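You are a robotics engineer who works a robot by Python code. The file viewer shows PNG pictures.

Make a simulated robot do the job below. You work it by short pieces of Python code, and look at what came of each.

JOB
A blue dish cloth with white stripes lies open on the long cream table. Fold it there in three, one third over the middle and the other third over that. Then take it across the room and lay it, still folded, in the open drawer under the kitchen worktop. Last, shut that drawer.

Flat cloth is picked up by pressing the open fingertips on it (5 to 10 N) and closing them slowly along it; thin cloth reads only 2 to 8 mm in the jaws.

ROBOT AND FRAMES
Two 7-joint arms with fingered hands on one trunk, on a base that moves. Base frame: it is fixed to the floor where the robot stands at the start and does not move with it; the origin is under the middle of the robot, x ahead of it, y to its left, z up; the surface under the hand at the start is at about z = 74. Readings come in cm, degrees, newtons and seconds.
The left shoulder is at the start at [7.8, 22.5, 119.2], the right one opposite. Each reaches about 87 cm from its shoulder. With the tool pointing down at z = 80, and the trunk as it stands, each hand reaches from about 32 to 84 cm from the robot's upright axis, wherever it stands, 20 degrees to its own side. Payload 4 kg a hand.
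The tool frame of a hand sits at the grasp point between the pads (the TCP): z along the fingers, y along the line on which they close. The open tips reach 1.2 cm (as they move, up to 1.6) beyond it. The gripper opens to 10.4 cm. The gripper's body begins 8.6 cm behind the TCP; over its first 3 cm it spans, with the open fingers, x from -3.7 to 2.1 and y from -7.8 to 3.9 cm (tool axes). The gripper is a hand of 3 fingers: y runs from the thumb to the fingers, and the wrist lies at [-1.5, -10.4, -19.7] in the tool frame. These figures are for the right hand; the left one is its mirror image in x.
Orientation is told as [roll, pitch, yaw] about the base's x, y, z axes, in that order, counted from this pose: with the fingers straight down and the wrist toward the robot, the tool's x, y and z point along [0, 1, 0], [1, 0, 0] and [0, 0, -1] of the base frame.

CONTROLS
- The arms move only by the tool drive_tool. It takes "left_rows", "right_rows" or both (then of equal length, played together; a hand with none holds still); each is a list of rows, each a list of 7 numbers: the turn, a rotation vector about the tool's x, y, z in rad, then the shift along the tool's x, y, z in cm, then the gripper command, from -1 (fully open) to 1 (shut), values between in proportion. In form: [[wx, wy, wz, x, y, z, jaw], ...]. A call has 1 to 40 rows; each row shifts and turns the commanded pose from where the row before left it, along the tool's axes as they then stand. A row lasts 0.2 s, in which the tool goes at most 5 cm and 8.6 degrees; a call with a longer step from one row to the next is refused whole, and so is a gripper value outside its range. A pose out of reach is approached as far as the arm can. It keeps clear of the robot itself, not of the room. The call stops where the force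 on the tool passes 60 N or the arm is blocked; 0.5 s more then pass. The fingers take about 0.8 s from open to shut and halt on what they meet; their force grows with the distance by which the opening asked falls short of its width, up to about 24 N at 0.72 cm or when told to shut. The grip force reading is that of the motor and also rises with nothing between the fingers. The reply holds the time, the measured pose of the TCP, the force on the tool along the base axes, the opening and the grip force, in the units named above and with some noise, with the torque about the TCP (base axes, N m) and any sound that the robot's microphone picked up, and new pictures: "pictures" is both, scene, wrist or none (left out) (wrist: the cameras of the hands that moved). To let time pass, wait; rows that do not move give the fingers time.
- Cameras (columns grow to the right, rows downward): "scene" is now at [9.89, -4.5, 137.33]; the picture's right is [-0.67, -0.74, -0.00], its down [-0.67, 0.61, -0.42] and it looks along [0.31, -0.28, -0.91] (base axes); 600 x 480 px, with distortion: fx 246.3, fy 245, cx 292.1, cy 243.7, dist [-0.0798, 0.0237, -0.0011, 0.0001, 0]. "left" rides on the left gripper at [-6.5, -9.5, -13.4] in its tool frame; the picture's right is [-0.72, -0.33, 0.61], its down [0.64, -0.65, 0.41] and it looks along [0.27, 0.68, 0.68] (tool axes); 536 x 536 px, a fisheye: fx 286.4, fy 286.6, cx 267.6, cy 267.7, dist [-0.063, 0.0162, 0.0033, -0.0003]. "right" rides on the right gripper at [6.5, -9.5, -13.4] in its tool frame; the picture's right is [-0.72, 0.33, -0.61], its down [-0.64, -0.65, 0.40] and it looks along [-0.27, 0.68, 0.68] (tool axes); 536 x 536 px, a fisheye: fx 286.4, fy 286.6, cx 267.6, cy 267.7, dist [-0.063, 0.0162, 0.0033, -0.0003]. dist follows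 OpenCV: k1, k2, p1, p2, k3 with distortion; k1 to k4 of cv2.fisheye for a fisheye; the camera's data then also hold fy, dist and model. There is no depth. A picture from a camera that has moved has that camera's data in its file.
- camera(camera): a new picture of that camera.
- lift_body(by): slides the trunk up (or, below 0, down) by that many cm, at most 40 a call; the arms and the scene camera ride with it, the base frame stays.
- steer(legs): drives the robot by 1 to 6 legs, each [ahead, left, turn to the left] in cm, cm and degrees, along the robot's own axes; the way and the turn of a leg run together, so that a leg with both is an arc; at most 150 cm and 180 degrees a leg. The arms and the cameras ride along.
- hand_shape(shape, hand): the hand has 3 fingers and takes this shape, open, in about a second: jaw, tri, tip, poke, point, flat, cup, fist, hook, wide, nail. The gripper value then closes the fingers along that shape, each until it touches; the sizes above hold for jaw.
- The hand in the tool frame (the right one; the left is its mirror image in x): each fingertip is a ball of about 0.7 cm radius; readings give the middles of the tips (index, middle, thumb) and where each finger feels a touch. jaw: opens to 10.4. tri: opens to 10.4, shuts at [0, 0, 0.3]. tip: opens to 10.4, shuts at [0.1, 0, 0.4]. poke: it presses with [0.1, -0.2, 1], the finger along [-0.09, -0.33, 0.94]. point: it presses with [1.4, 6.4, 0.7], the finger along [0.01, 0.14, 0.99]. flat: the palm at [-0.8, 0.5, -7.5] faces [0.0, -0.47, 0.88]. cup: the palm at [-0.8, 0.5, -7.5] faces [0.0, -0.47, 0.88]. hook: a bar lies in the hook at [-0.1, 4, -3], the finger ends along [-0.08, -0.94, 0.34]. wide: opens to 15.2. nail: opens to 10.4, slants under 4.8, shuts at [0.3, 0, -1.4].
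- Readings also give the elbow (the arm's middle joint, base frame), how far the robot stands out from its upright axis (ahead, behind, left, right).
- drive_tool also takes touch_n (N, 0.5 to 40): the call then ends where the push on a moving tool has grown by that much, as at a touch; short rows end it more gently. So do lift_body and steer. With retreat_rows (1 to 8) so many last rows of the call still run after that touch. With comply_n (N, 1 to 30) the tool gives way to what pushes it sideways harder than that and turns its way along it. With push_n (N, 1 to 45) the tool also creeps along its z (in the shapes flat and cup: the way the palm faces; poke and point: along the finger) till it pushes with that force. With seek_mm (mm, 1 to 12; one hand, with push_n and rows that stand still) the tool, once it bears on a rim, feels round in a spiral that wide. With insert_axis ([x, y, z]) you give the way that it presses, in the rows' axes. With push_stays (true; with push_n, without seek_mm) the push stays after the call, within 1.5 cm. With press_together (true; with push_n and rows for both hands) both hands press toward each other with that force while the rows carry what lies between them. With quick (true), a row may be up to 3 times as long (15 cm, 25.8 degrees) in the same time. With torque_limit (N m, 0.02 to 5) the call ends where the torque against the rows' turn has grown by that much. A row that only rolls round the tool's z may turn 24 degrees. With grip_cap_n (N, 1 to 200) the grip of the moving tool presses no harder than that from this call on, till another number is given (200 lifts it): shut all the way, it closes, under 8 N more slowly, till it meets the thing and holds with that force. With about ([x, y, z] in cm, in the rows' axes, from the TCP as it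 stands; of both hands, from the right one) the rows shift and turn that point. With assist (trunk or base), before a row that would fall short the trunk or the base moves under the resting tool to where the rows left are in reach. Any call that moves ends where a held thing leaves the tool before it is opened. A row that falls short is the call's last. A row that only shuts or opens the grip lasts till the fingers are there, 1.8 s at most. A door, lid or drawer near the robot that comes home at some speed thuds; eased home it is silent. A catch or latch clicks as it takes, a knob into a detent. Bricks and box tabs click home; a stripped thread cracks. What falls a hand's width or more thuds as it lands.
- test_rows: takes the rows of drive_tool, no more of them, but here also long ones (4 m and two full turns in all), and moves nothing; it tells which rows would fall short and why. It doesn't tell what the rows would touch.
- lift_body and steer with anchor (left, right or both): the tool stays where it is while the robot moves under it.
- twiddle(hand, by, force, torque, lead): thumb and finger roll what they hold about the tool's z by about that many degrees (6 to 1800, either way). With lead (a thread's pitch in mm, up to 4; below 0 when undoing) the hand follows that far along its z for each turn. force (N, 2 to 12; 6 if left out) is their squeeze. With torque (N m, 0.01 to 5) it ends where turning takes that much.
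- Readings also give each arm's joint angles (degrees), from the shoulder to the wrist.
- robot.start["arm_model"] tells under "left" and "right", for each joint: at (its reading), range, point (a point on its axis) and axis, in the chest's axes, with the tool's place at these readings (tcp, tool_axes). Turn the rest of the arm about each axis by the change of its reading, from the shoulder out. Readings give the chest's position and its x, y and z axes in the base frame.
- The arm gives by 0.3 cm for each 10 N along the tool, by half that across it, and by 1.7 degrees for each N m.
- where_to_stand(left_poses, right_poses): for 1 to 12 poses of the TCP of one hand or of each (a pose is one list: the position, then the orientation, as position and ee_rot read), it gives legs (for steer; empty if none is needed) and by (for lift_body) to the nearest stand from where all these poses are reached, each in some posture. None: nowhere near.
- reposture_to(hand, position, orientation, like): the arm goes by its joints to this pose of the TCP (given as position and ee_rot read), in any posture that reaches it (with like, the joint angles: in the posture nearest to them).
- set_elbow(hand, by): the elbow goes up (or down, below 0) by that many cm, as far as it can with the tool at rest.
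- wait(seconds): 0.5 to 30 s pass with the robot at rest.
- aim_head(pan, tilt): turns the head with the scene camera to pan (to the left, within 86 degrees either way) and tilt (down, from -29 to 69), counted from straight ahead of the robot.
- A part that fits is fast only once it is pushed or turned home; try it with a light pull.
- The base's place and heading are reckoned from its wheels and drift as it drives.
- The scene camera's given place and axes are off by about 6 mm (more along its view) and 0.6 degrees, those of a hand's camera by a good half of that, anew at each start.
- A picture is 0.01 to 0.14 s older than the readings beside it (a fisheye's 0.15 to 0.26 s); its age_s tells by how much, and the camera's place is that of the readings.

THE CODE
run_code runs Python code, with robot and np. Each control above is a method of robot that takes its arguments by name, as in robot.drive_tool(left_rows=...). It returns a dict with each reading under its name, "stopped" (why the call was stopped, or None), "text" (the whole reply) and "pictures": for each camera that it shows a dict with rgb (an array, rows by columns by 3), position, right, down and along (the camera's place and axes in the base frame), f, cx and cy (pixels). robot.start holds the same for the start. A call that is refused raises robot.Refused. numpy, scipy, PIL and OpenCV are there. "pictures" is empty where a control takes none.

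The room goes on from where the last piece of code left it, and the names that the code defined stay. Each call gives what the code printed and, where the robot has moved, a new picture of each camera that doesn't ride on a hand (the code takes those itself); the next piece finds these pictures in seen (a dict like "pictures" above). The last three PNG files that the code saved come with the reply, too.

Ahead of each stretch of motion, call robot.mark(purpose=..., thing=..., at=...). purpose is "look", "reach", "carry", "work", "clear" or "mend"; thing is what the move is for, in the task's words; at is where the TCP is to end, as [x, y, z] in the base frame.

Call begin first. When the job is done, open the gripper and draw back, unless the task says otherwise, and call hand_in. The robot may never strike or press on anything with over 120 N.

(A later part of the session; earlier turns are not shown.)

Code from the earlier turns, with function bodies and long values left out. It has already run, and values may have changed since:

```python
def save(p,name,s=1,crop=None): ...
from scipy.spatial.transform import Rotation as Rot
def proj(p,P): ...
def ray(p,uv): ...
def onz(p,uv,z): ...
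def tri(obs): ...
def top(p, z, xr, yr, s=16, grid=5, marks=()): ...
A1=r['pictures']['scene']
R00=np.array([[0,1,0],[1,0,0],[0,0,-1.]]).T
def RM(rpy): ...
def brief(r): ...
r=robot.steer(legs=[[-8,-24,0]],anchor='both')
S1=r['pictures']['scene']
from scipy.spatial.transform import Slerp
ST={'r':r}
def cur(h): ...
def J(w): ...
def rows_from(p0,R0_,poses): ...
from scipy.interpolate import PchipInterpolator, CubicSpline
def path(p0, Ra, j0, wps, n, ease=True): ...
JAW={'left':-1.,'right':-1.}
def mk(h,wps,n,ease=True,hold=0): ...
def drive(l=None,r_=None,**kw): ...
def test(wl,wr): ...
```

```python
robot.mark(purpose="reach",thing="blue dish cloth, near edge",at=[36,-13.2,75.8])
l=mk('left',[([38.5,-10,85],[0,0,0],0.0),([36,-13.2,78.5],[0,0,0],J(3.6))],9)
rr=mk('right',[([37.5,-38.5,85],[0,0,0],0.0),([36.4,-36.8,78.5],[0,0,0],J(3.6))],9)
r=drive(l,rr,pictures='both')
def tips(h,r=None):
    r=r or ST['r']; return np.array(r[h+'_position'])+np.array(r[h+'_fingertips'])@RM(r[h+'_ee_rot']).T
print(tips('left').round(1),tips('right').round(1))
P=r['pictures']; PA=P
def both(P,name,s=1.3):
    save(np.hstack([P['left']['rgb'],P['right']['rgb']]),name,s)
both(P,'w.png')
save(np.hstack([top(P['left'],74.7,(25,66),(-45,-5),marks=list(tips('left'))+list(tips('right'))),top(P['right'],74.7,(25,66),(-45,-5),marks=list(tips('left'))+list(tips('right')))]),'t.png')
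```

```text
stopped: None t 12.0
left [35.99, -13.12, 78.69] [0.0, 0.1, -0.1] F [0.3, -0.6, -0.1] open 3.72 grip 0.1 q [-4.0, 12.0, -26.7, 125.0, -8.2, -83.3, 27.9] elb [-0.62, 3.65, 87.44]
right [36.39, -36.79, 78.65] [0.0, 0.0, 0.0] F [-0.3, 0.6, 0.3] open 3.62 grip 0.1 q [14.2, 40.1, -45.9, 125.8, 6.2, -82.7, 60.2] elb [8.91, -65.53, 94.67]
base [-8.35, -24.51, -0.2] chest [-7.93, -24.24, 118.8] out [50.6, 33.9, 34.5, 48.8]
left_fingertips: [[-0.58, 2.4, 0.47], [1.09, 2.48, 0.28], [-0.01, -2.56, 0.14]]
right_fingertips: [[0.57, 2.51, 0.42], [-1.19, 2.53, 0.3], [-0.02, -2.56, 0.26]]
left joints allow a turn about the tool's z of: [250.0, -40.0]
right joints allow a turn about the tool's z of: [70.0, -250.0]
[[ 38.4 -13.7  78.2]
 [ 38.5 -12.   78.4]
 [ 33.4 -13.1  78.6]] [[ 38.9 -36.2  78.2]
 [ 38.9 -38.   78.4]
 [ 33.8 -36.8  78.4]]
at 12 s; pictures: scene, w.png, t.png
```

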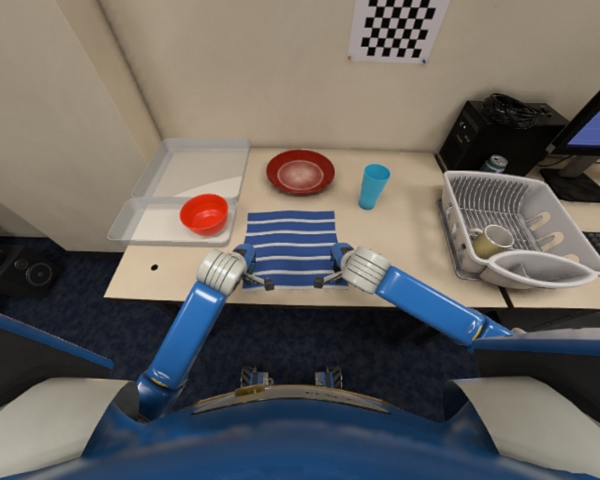

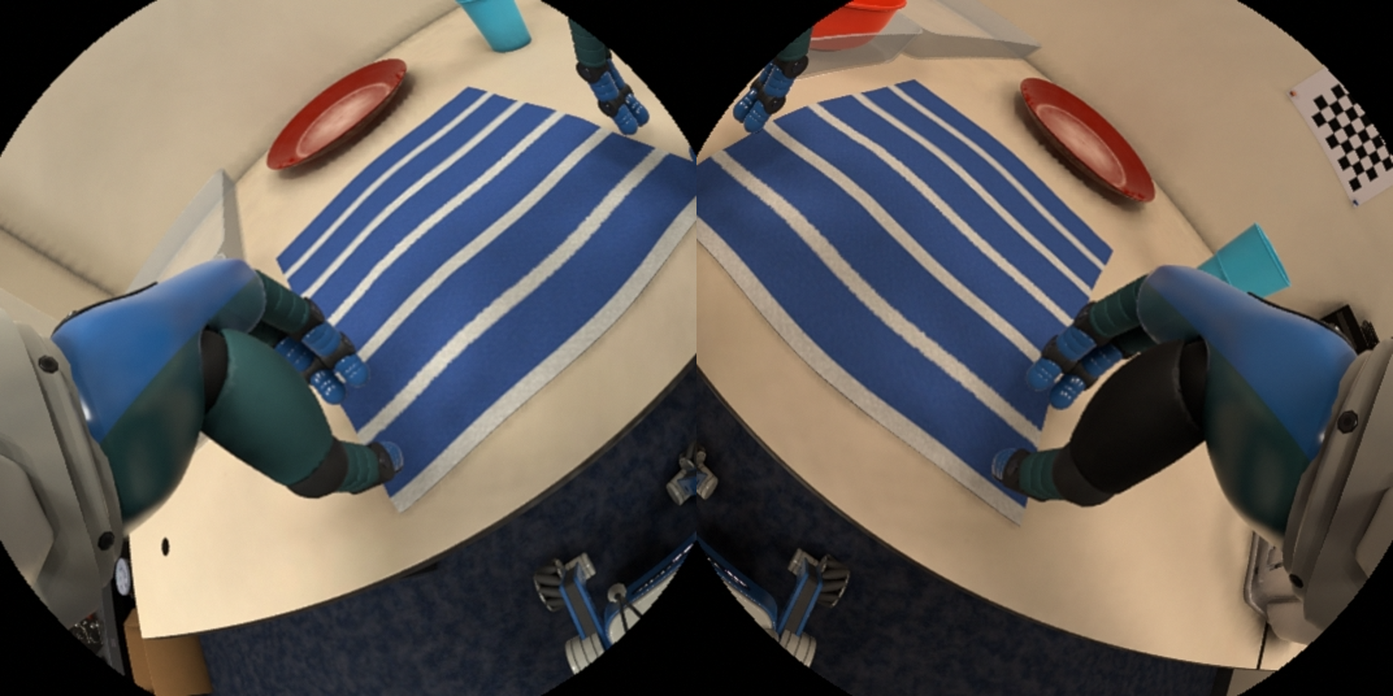

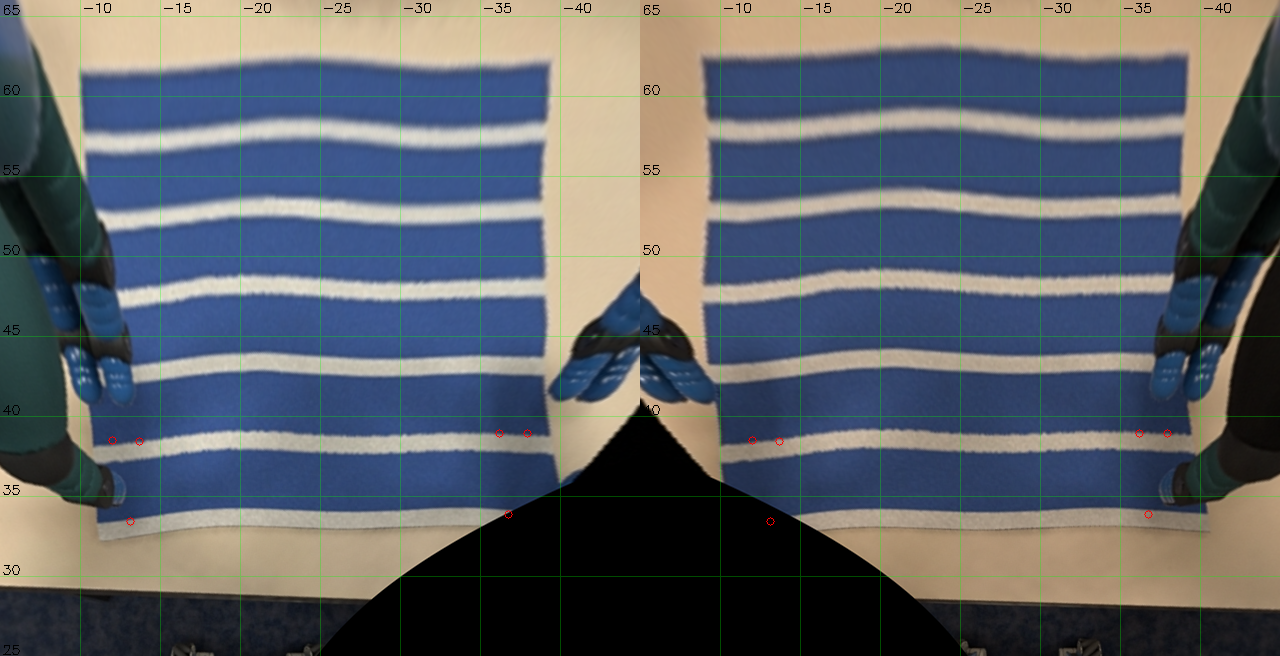

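```python
l=mk('left',[([35.7,-13.4,76.3],[0,-2,0],J(3.6)),([35.7,-13.4,75.0],[0,-2,0],J(3.6))],8,ease=False)
rr=mk('right',[([36.0,-37.0,76.3],[0,-2,0],J(3.6)),([36.0,-37.0,75.0],[0,-2,0],J(3.6))],8,ease=False)
r=drive(l,rr,touch_n=3,pictures='wrist')
print(tips('left').round(1),tips('right').round(1)); both(r['pictures'],'w.png')
```

```text
stopped: stopped in row 8 (right hand): the force on the tool changed by as much as was asked; the commanded pose now lies on the row's line, as far along as the tool got t 14.4
left [35.57, -13.48, 75.46] [0.2, -2.2, -0.1] F [0.6, -0.2, 0.2] open 3.6 grip 0.0 q [-7.4, 12.6, -28.9, 121.3, -11.8, -74.7, 30.2] elb [-2.53, 3.94, 87.55]
right [36.2, -37.08, 75.35] [0.1, -1.8, 0.0] F [-0.1, 0.9, 1.9] open 3.62 grip 0.0 q [10.9, 39.8, -48.0, 122.3, 0.4, -76.3, 61.6] elb [6.99, -65.29, 94.01]
base [-8.35, -24.5, -0.2] chest [-7.89, -24.36, 118.97] out [50.1, 33.9, 34.8, 48.7]
left_fingertips: [[-0.58, 2.4, 0.47], [1.09, 2.48, 0.28], [-0.04, -2.59, 0.28]]
right_fingertips: [[0.57, 2.51, 0.42], [-1.19, 2.53, 0.3], [-0.02, -2.56, 0.26]]
left joints allow a turn about the tool's z of: [260.0, -30.0]
right joints allow a turn about the tool's z of: [80.0, -260.0]
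stopped in row 8 (right hand): the force on the tool changed by as much as was asked; the commanded pose now lies on the row's line, as far along as the tool got
[[ 38.  -14.1  75.1]
 [ 38.1 -12.4  75.3]
 [ 33.  -13.5  75.1]] [[ 38.7 -36.5  75. ]
 [ 38.7 -38.3  75.1]
 [ 33.6 -37.1  75. ]]
at 14 s; pictures: scene, w.png
```

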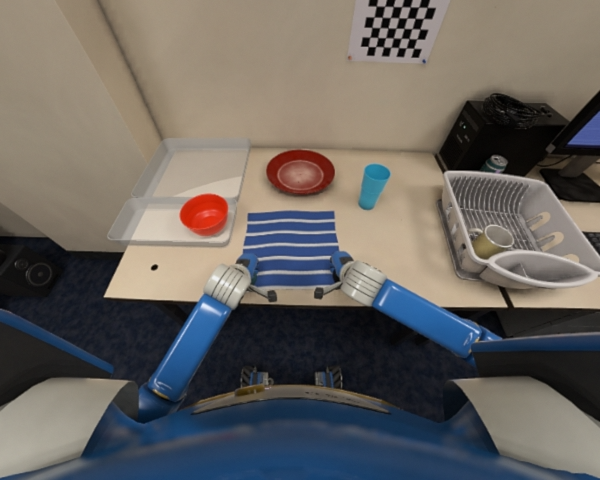

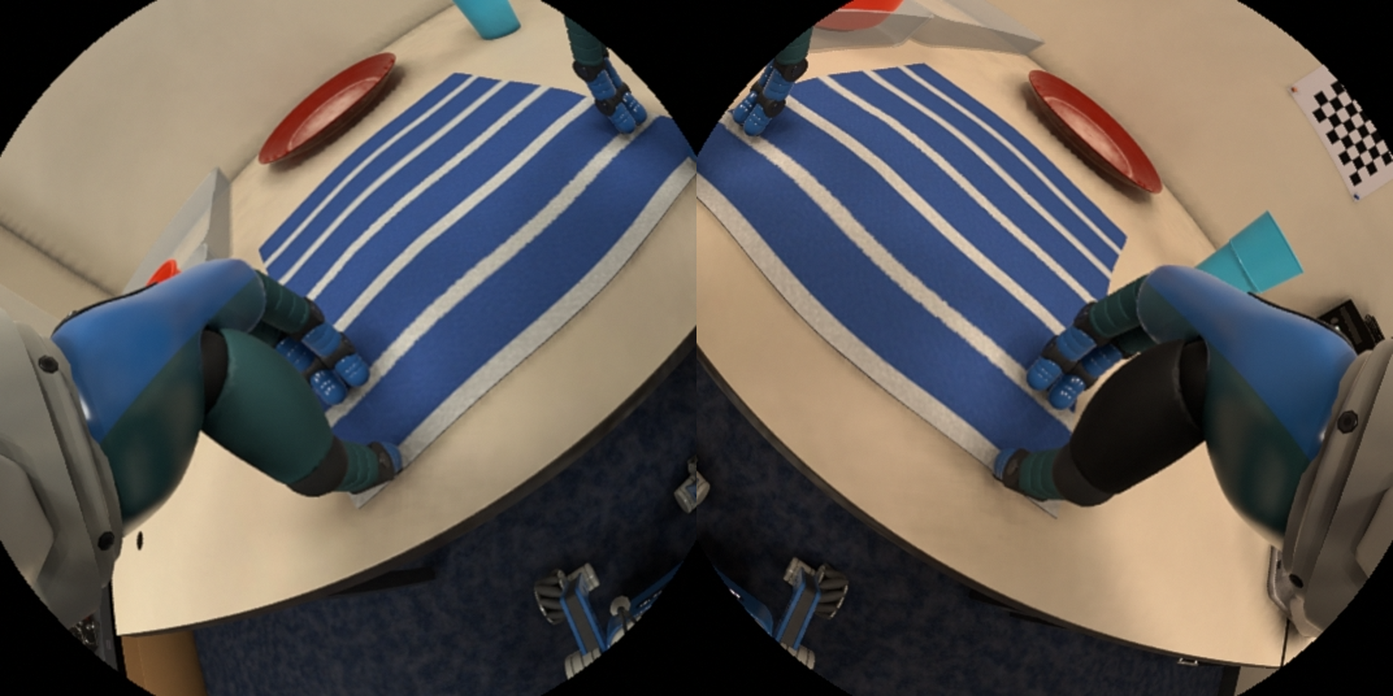

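```python
robot.mark(purpose="work",thing="blue dish cloth: pinch the near edge",at=[35.6,-13.5,75.2])
def pinchrows(j0,n0=4,n=10,n1=2):
    return [[0,0,0,0,0,0,j0]]*n0+[[0,0,0,0,0,0,float(j0+(1-j0)*(i+1)/n)] for i in range(n)]+[[0,0,0,0,0,0,1.]]*n1
pr=pinchrows(J(3.6))
r=drive(pr,pr,push_n=7,pictures='both')
print(tips('left').round(1),tips('right').round(1)); both(r['pictures'],'w.png',1.5)
```

```text
stopped: None t 21.5
left [35.57, -13.48, 74.87] [0.1, -2.2, -0.1] F [0.6, -0.2, 4.2] open 0.19 grip 24.4 q [-7.7, 12.5, -29.0, 120.4, -12.0, -73.4, 30.4] elb [-2.81, 3.86, 87.54]
right [36.11, -36.91, 75.13] [0.3, -2.2, 0.0] F [0.7, 1.7, 7.1] open 0.51 grip 23.6 q [10.6, 39.4, -48.0, 121.7, -0.3, -75.3, 61.6] elb [7.01, -65.11, 93.65]
base [-8.35, -24.5, -0.2] chest [-8.01, -24.35, 118.98] out [48.9, 33.9, 34.7, 48.5]
left_mean force: [0.33, -0.14, 6.27]
left_fingertips: [[-0.7, -0.02, -0.06], [1.04, 0.34, 0.07], [0.13, 0.24, -0.2]]
right_mean force: [-0.19, 0.17, 6.46]
right_fingertips: [[0.2, 0.97, 0.35], [-1.09, 0.56, 0.05], [-0.12, -0.39, 0.06]]
right_touch: [[0.44, 0.96, 1.14], -, -]
left joints allow a turn about the tool's z of: [260.0, -30.0]
right joints allow a turn about the tool's z of: [80.0, -260.0]
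[[ 35.5 -14.2  74.9]
 [ 35.9 -12.4  74.8]
 [ 35.8 -13.4  75.1]] [[ 37.1 -36.7  74.8]
 [ 36.7 -38.   75.1]
 [ 35.7 -37.   75.1]]
at 22 s; pictures: scene, w.png
```

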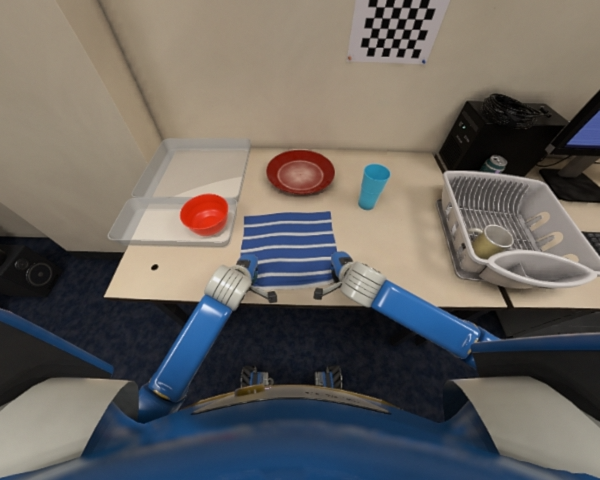

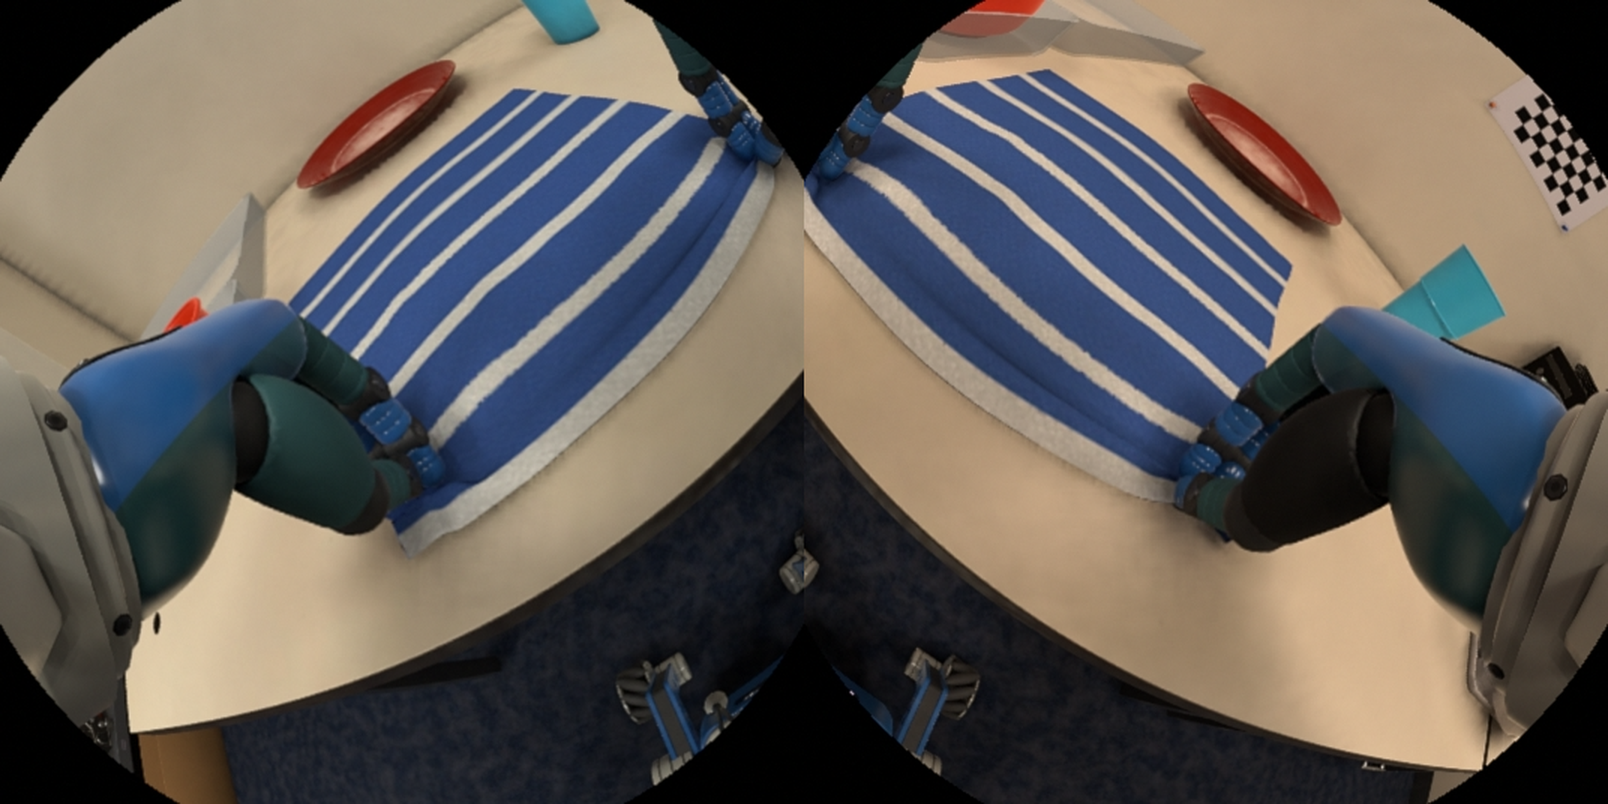

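```python
robot.mark(purpose="work",thing="blue dish cloth: fold the near third",at=[36.5,-13.5,78.5])
l=mk('left',[([36.2,-13.5,78.2],[0,0,0],1)],5)
rr=mk('right',[([36.7,-36.9,78.4],[0,0,0],1)],5)
r=drive(l,rr,pictures='both')
print(tips('left').round(1),tips('right').round(1)); both(r['pictures'],'w.png',1.5)
```

```text
stopped: stopped in row 3 (left hand): the held thing left the tool; the commanded pose is now the measured one t 23.8
left [35.74, -13.4, 75.38] [0.1, -1.7, 0.4] F [0.0, -0.2, 0.5] open 0.11 grip 23.6 q [-7.1, 12.0, -28.5, 120.8, -11.7, -75.2, 30.1] elb [-2.3, 3.4, 87.39]
right [36.2, -37.24, 75.21] [0.1, -1.6, 0.0] F [-0.4, 1.0, -0.3] open 0.5 grip 23.8 q [10.8, 39.5, -47.6, 122.1, 0.7, -76.4, 61.0] elb [6.72, -65.32, 93.99]
base [-8.34, -24.5, -0.2] chest [-7.88, -24.41, 118.94] out [49.1, 33.9, 34.4, 48.6]
left_fingertips: [[-0.4, -0.08, 0.15], [1.08, 0.37, 0.12], [0.29, 0.21, -0.14]]
right_fingertips: [[0.2, 0.97, 0.35], [-1.09, 0.56, 0.05], [-0.12, -0.39, 0.06]]
left joints allow a turn about the tool's z of: [260.0, -30.0]
right joints allow a turn about the tool's z of: [80.0, -260.0]
stopped in row 3 (left hand): the held thing left the tool; the commanded pose is now the measured one
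[[ 35.7 -13.8  75.2]
 [ 36.1 -12.3  75.3]
 [ 35.9 -13.1  75.5]] [[ 37.2 -37.   74.9]
 [ 36.8 -38.3  75.2]
 [ 35.8 -37.4  75.1]]
at 25 s; pictures: scene, w.png
```

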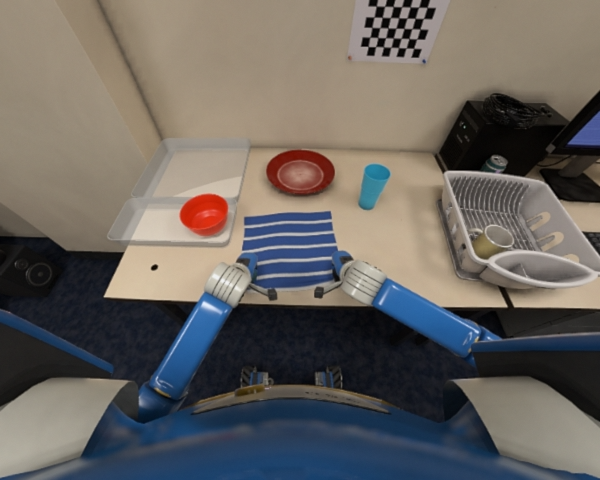

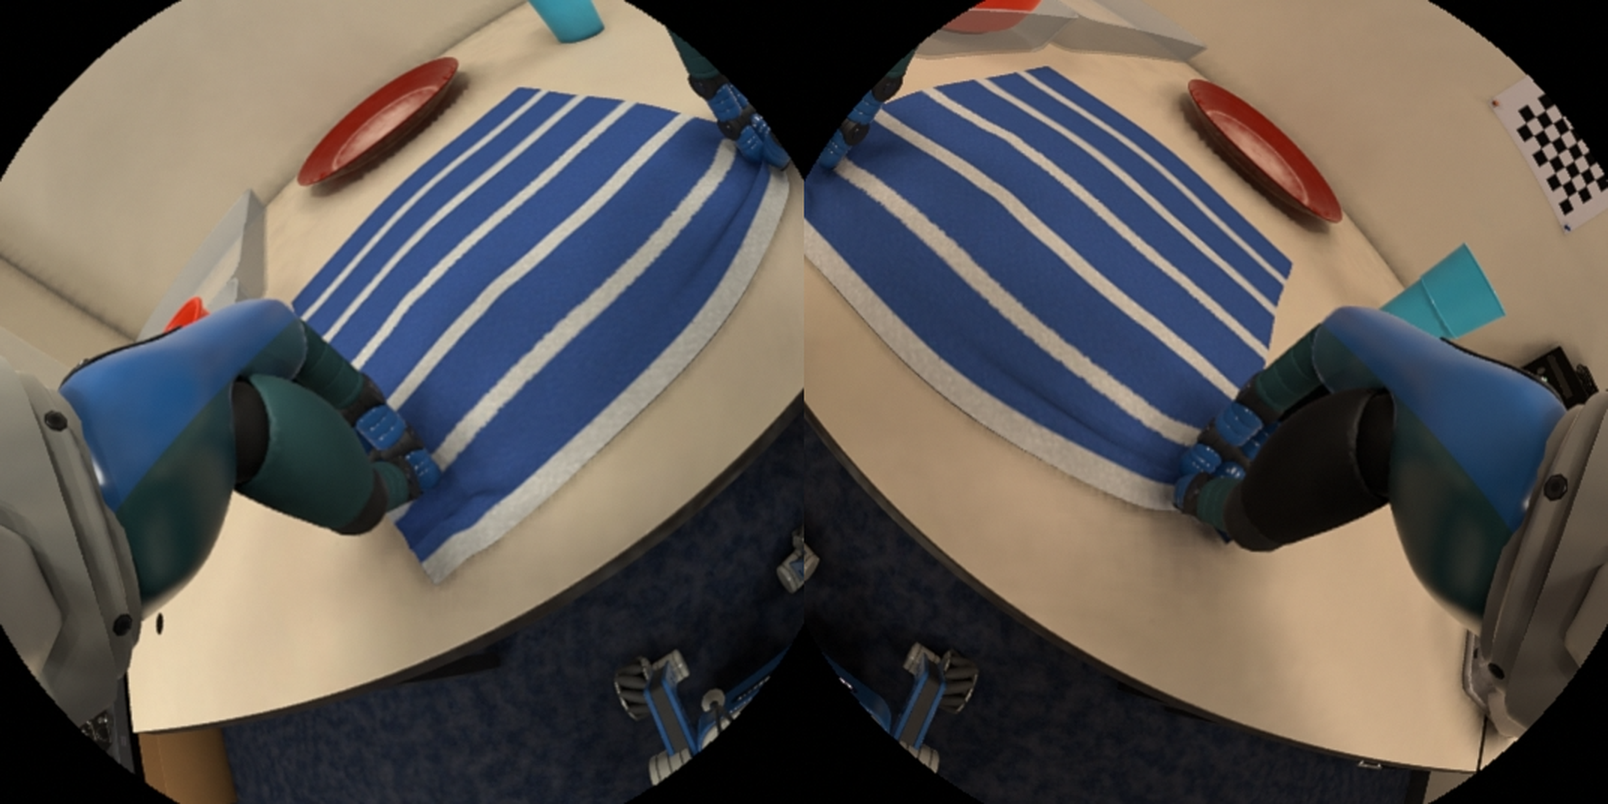

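```python
P=r['pictures']
def tops(P,z=74.3,xr=(25,66),yr=(-45,-5),s=16,name='t.png',cams=('left','right')):
    m=list(tips('left'))+list(tips('right'))
    save(np.hstack([top(P[c],z,xr,yr,s,marks=m) for c in cams]),name)
tops(P)
save(P['right'],'c1.png',5,(200,240,340,400)); save(P['left'],'c2.png',5,(200,240,360,400))
```

```text
at 25 s; pictures: t.png, c1.png, c2.png
```

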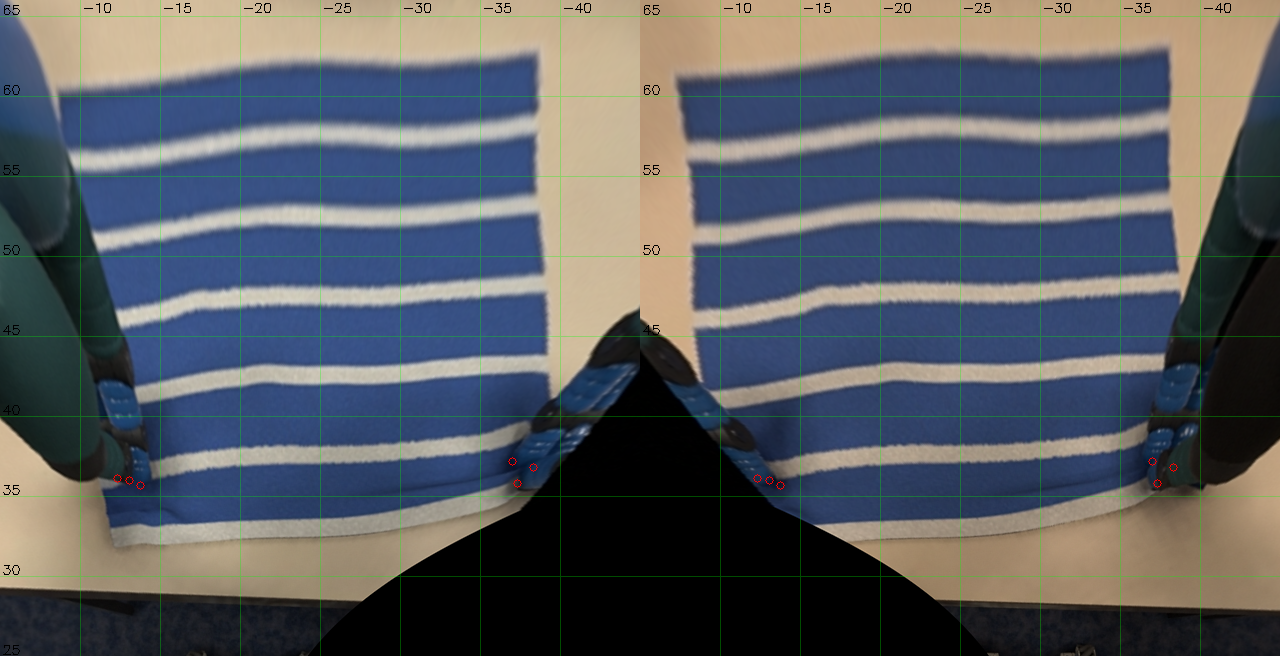

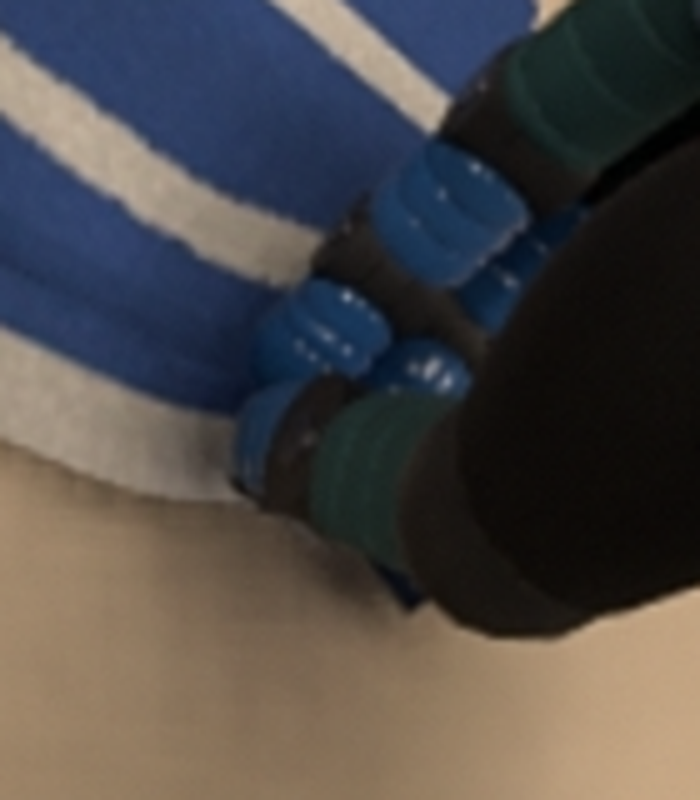

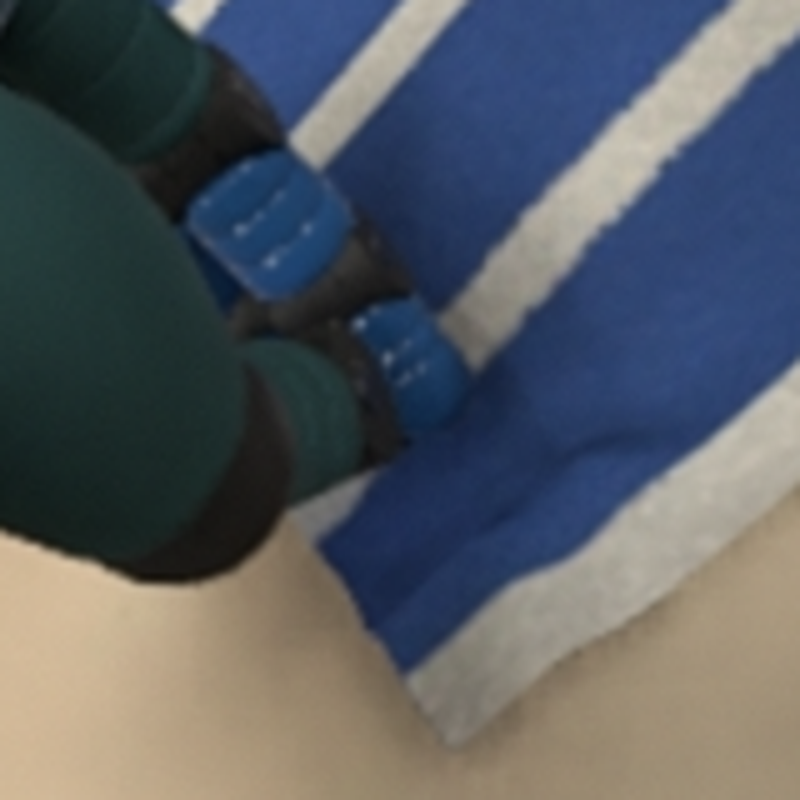

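```python
robot.mark(purpose="mend",thing="blue dish cloth: pinch the near left corner anew",at=[35.6,-14.6,75.2])
l=mk('left',[([35.7,-13.8,76.8],[0,-3,0],0.8),([35.6,-14.6,76.6],[0,-3.5,0],J(4.0)),([35.6,-14.6,75.6],[0,-3.5,0],J(4.0))],7,ease=False)
r=drive(l,None,pictures='wrist')
print(tips('left').round(1))
save(r['pictures']['left'],'c2.png',5,(200,240,360,400)); tops(r['pictures'],cams=('left',),xr=(25,45),yr=(-25,-5),s=30)
```

```text
stopped: None t 27.0
left [35.71, -14.66, 75.47] [0.3, -3.5, -0.1] F [0.2, -0.3, -0.6] open 4.0 grip 0.0 q [-6.9, 12.8, -31.3, 120.9, -14.1, -74.0, 32.8] elb [-2.48, 3.79, 87.66]
right [36.22, -37.25, 75.18] [0.1, -1.6, 0.0] F [0.5, 0.5, 0.1] open 0.5 grip 23.9 q [10.8, 39.5, -47.6, 122.0, 0.7, -76.3, 61.0] elb [7.05, -65.24, 93.91]
base [-8.35, -24.5, -0.2] chest [-7.84, -24.4, 118.98] out [49.8, 33.9, 34.8, 48.6]
left_fingertips: [[-0.56, 2.71, 0.35], [1.03, 2.75, 0.38], [-0.01, -2.83, 0.26]]
right_fingertips: [[0.2, 0.97, 0.35], [-1.09, 0.56, 0.05], [-0.12, -0.39, 0.06]]
left joints allow a turn about the tool's z of: [270.0, -30.0]
[[ 38.4 -15.2  75.3]
 [ 38.5 -13.6  75.3]
 [ 32.9 -14.7  75. ]]
at 27 s; pictures: scene, c2.png, t.png
```

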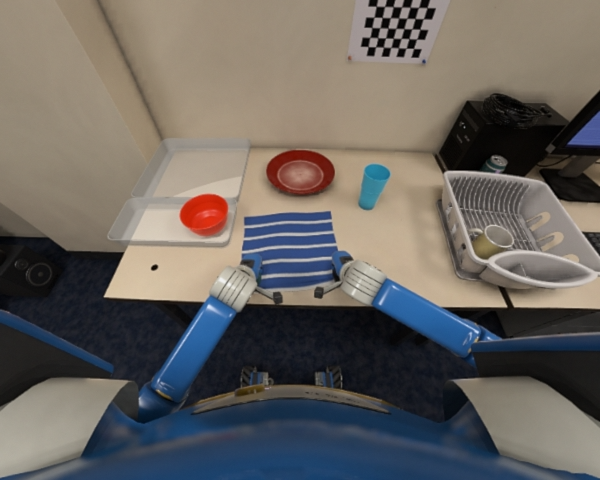

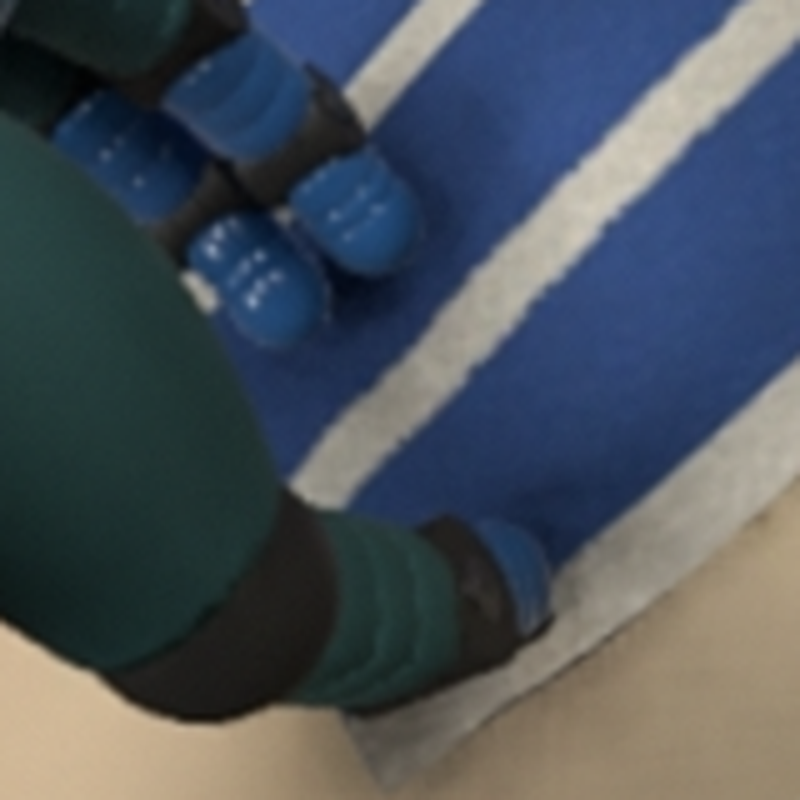

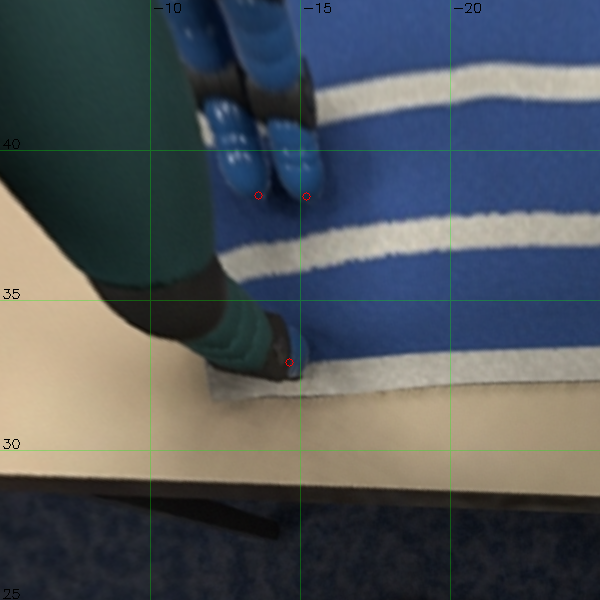

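```python
r=drive(pinchrows(J(4.0),3,10,2),None,push_n=7,grip_cap_n=15,pictures='wrist')
print(tips('left').round(1))
save(r['pictures']['left'],'c2.png',5,(200,240,360,400)); save(r['pictures']['left'],'c1.png',1.5)
```

```text
stopped: None t 35.8
left [35.84, -14.62, 75.04] [0.1, -4.0, 0.0] F [0.1, 0.4, 9.7] open 0.84 grip 15.1 q [-7.1, 12.7, -31.3, 120.0, -14.4, -72.6, 33.1] elb [-2.59, 3.39, 87.41]
right [36.19, -37.27, 75.21] [0.1, -1.7, 0.0] F [0.0, -0.2, 0.2] open 0.5 grip 24.2 q [10.9, 39.5, -47.6, 121.9, 0.7, -76.3, 61.0] elb [7.05, -65.24, 93.91]
base [-8.35, -24.5, -0.2] chest [-7.94, -24.32, 119.0] out [49.0, 33.9, 34.8, 48.6]
left_mean force: [-0.08, 0.13, 6.32]
left_fingertips: [[-0.6, 0.82, 0.33], [1.12, 0.91, 0.19], [0.02, -0.46, -0.05]]
right_mean force: [0.01, 0.01, 0.1]
right_fingertips: [[0.2, 0.97, 0.35], [-1.09, 0.56, 0.05], [-0.12, -0.39, 0.06]]
left joints allow a turn about the tool's z of: [270.0, -30.0]
[[ 36.7 -15.2  74.8]
 [ 36.8 -13.5  74.9]
 [ 35.4 -14.6  75.1]]
at 36 s; pictures: scene, c2.png, c1.png
```

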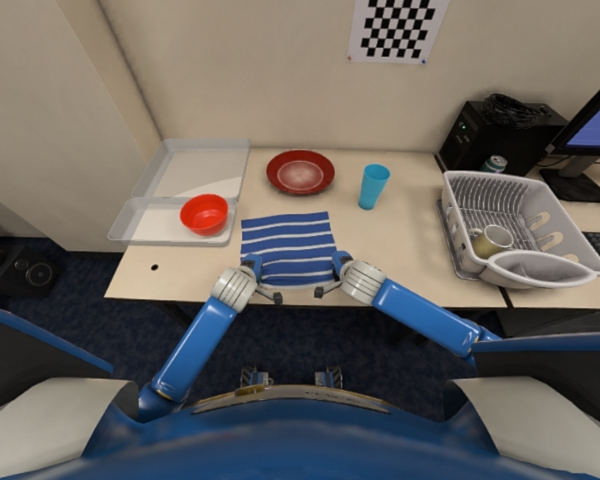

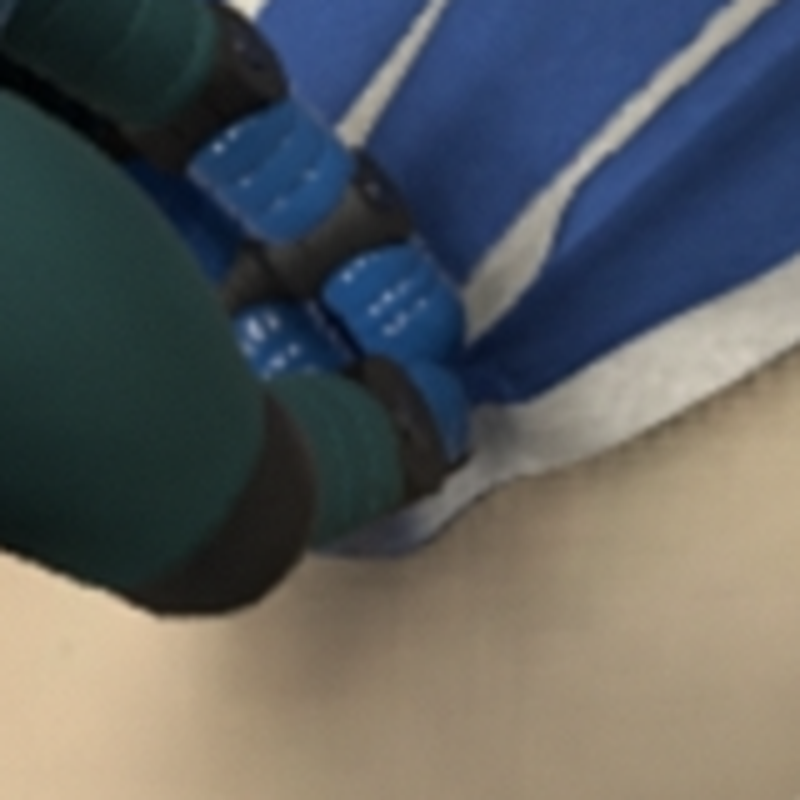

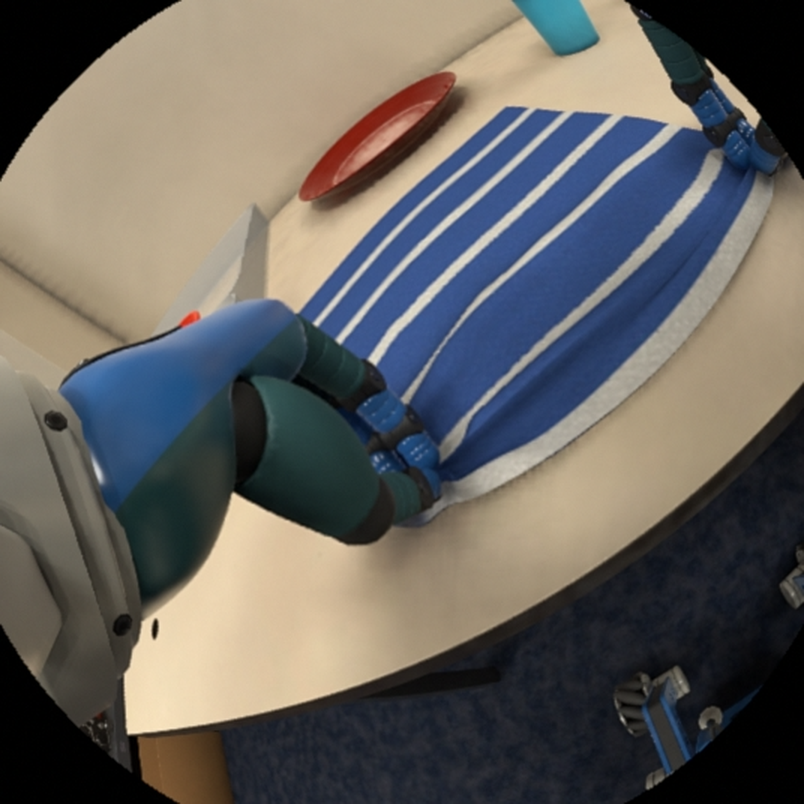

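```python
robot.mark(purpose="work",thing="blue dish cloth: fold the near third over the middle",at=[37.5,-14,80])
l=mk('left',[([36.2,-14.3,77.5],[0,0,0],1),([37.5,-13.8,80],[0,8,0],1)],7)
rr=mk('right',[([36.9,-37.2,77.6],[0,1,0],1),([38.8,-37.0,80],[0,8,0],1)],7)
r=drive(l,rr,pictures='both')
P=r['pictures']; both(P,'w.png',1.5); tops(P,cams=('left','right','scene'),s=12)
```

```text
stopped: None t 38.4
left [37.23, -13.7, 79.54] [0.0, 8.3, -0.1] F [0.3, -1.1, -0.9] open 0.43 grip 15.0 q [5.4, 13.0, -25.7, 120.4, 0.0, -93.9, 30.1] elb [5.05, 4.08, 87.74]
right [38.79, -36.76, 80.16] [-0.1, 8.0, -0.1] F [-0.1, 1.6, 0.1] open 0.5 grip 24.2 q [20.6, 37.4, -41.0, 120.2, 18.9, -88.6, 54.9] elb [12.64, -63.46, 95.34]
base [-8.34, -24.51, -0.2] chest [-7.67, -24.35, 118.93] out [52.3, 33.9, 35.0, 47.3]
left_fingertips: [[-0.6, 0.82, 0.33], [1.1, 0.67, 0.38], [0.05, -0.39, 0.15]]
right_fingertips: [[0.2, 0.97, 0.35], [-1.09, 0.56, 0.05], [-0.12, -0.39, 0.06]]
left joints allow a turn about the tool's z of: [230.0, -50.0]
right joints allow a turn about the tool's z of: [40.0, -230.0]
at 38 s; pictures: scene, w.png, t.png
```

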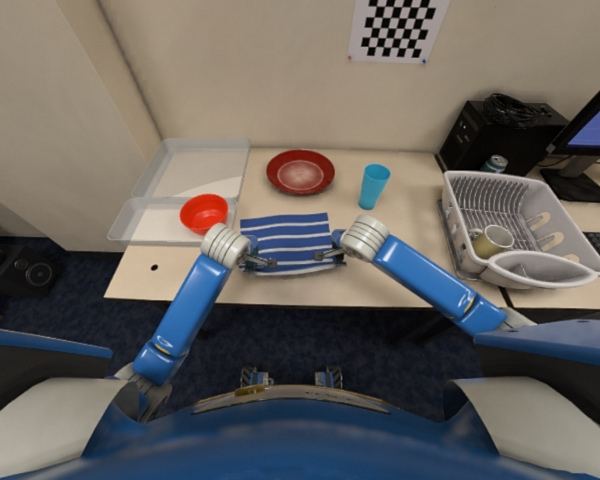

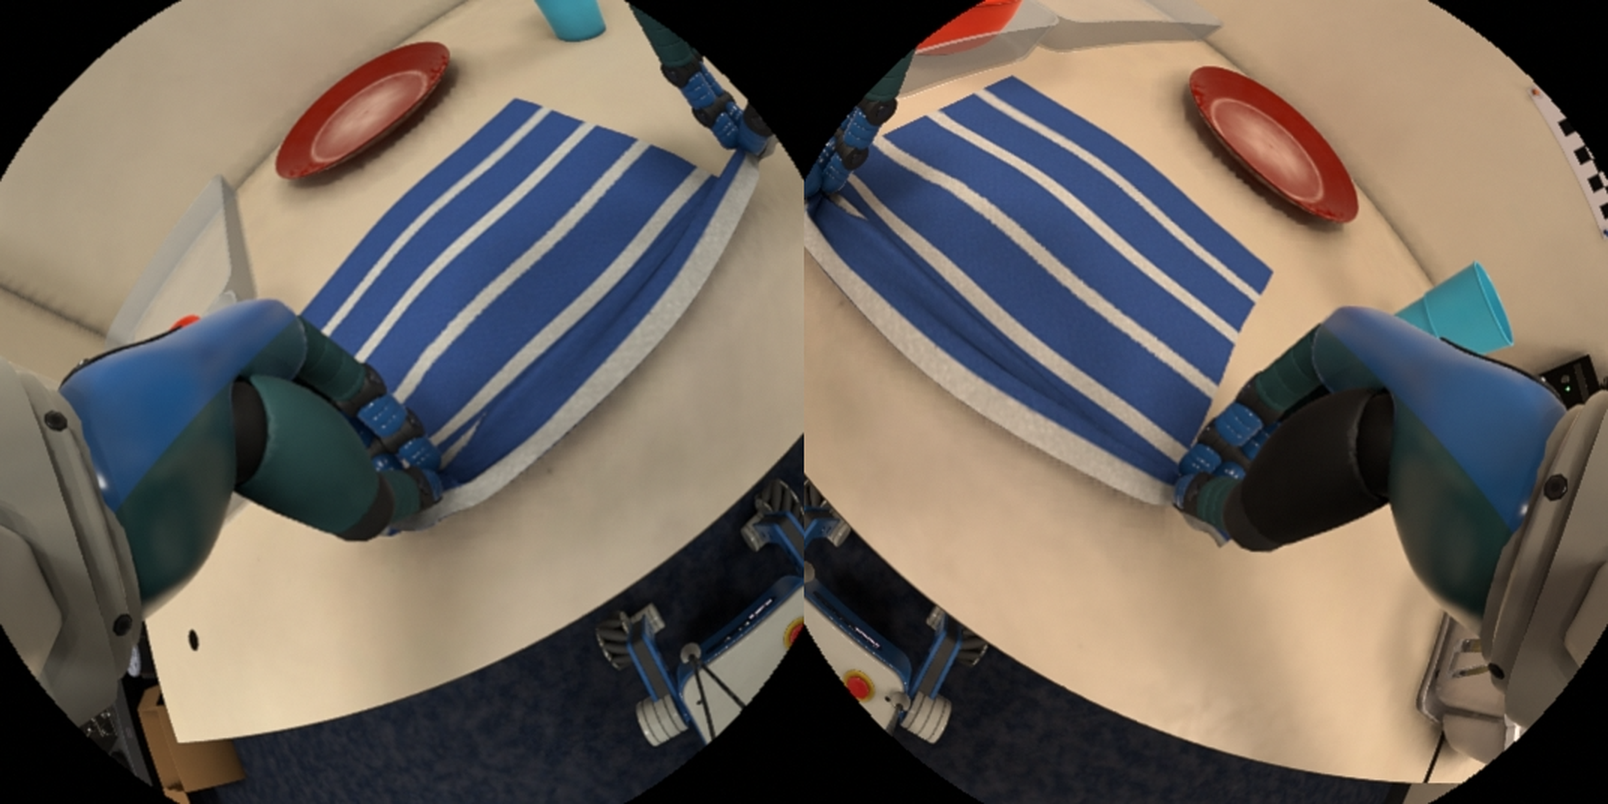

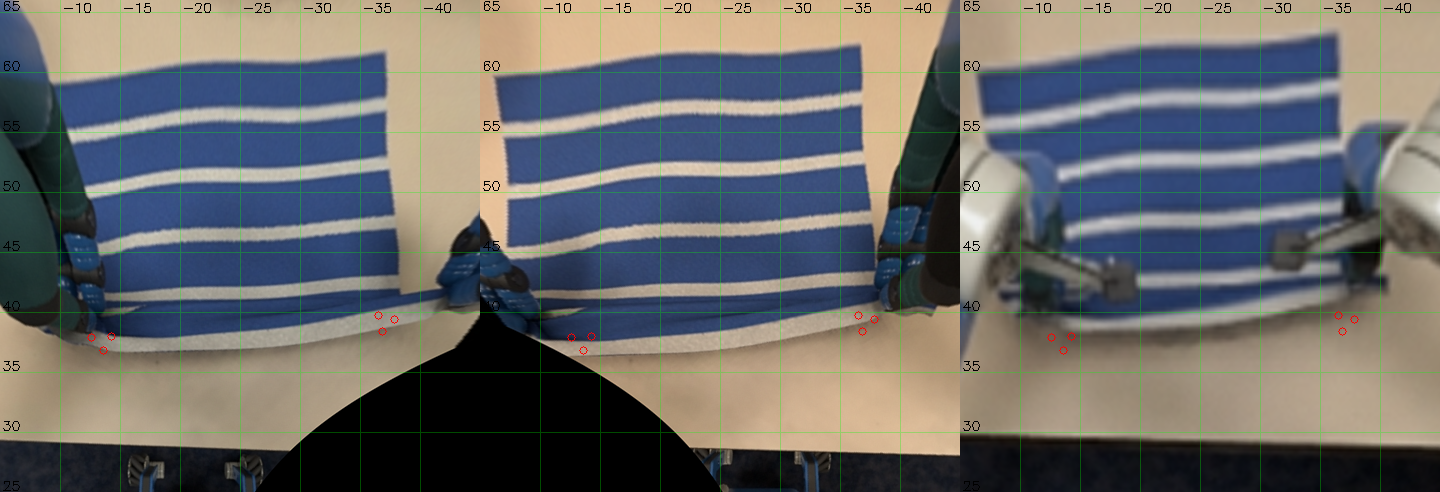

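```python
robot.mark(purpose="work",thing="blue dish cloth: fold the near third over the middle",at=[43.4,-11.1,77.4])
l=mk('left',[([40.3,-12.2,79.8],[0,25,2],1),([43.4,-11.1,77.4],[0,44,4],1)],10)
rr=mk('right',[([43,-35.6,80.3],[0,25,2],1),([46.6,-34.6,77.4],[0,44,4],1)],10)
print(robot.test_rows(left_rows=l,right_rows=rr)['text'])
r=drive(l,rr,pictures='both')
P=r['pictures']; both(P,'w.png',1.5); tops(P,cams=('left','right','scene'),s=12)
```

```text
every row is in reach
left fingertips at the last pose, as now bent (base frame): [[43.9, -11.8, 76.6], [43.7, -10.1, 76.7], [43.1, -11.2, 77.6]]
right fingertips at the last pose, as now bent (base frame): [[47.0, -34.4, 76.5], [47.0, -35.7, 76.9], [46.2, -34.8, 77.6]]
stopped: None t 40.9
left [43.61, -11.25, 77.54] [-0.2, 44.2, 4.0] F [-0.2, -2.1, 0.1] open 0.42 grip 14.7 q [32.6, 12.1, -16.0, 77.1, 25.0, -110.0, 28.0] elb [19.71, 1.63, 94.37]
right [46.8, -34.56, 77.39] [0.1, 44.0, 4.1] F [-0.1, 1.8, -0.2] open 0.5 grip 24.1 q [46.5, 20.2, -38.5, 65.0, 47.2, -97.7, 31.5] elb [25.02, -52.59, 100.34]
base [-8.34, -24.51, -0.2] chest [-7.78, -24.24, 119.04] out [66.6, 33.8, 33.4, 36.3]
left_fingertips: [[-0.6, 0.76, 0.26], [1.0, 0.7, 0.18], [0.05, -0.39, 0.15]]
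right_fingertips: [[0.2, 0.97, 0.35], [-1.09, 0.56, 0.05], [-0.12, -0.39, 0.06]]
left joints allow a turn about the tool's z of: [90.0, -80.0]
right joints allow a turn about the tool's z of: [60.0, -60.0]
at 42 s; pictures: scene, w.png, t.png
```

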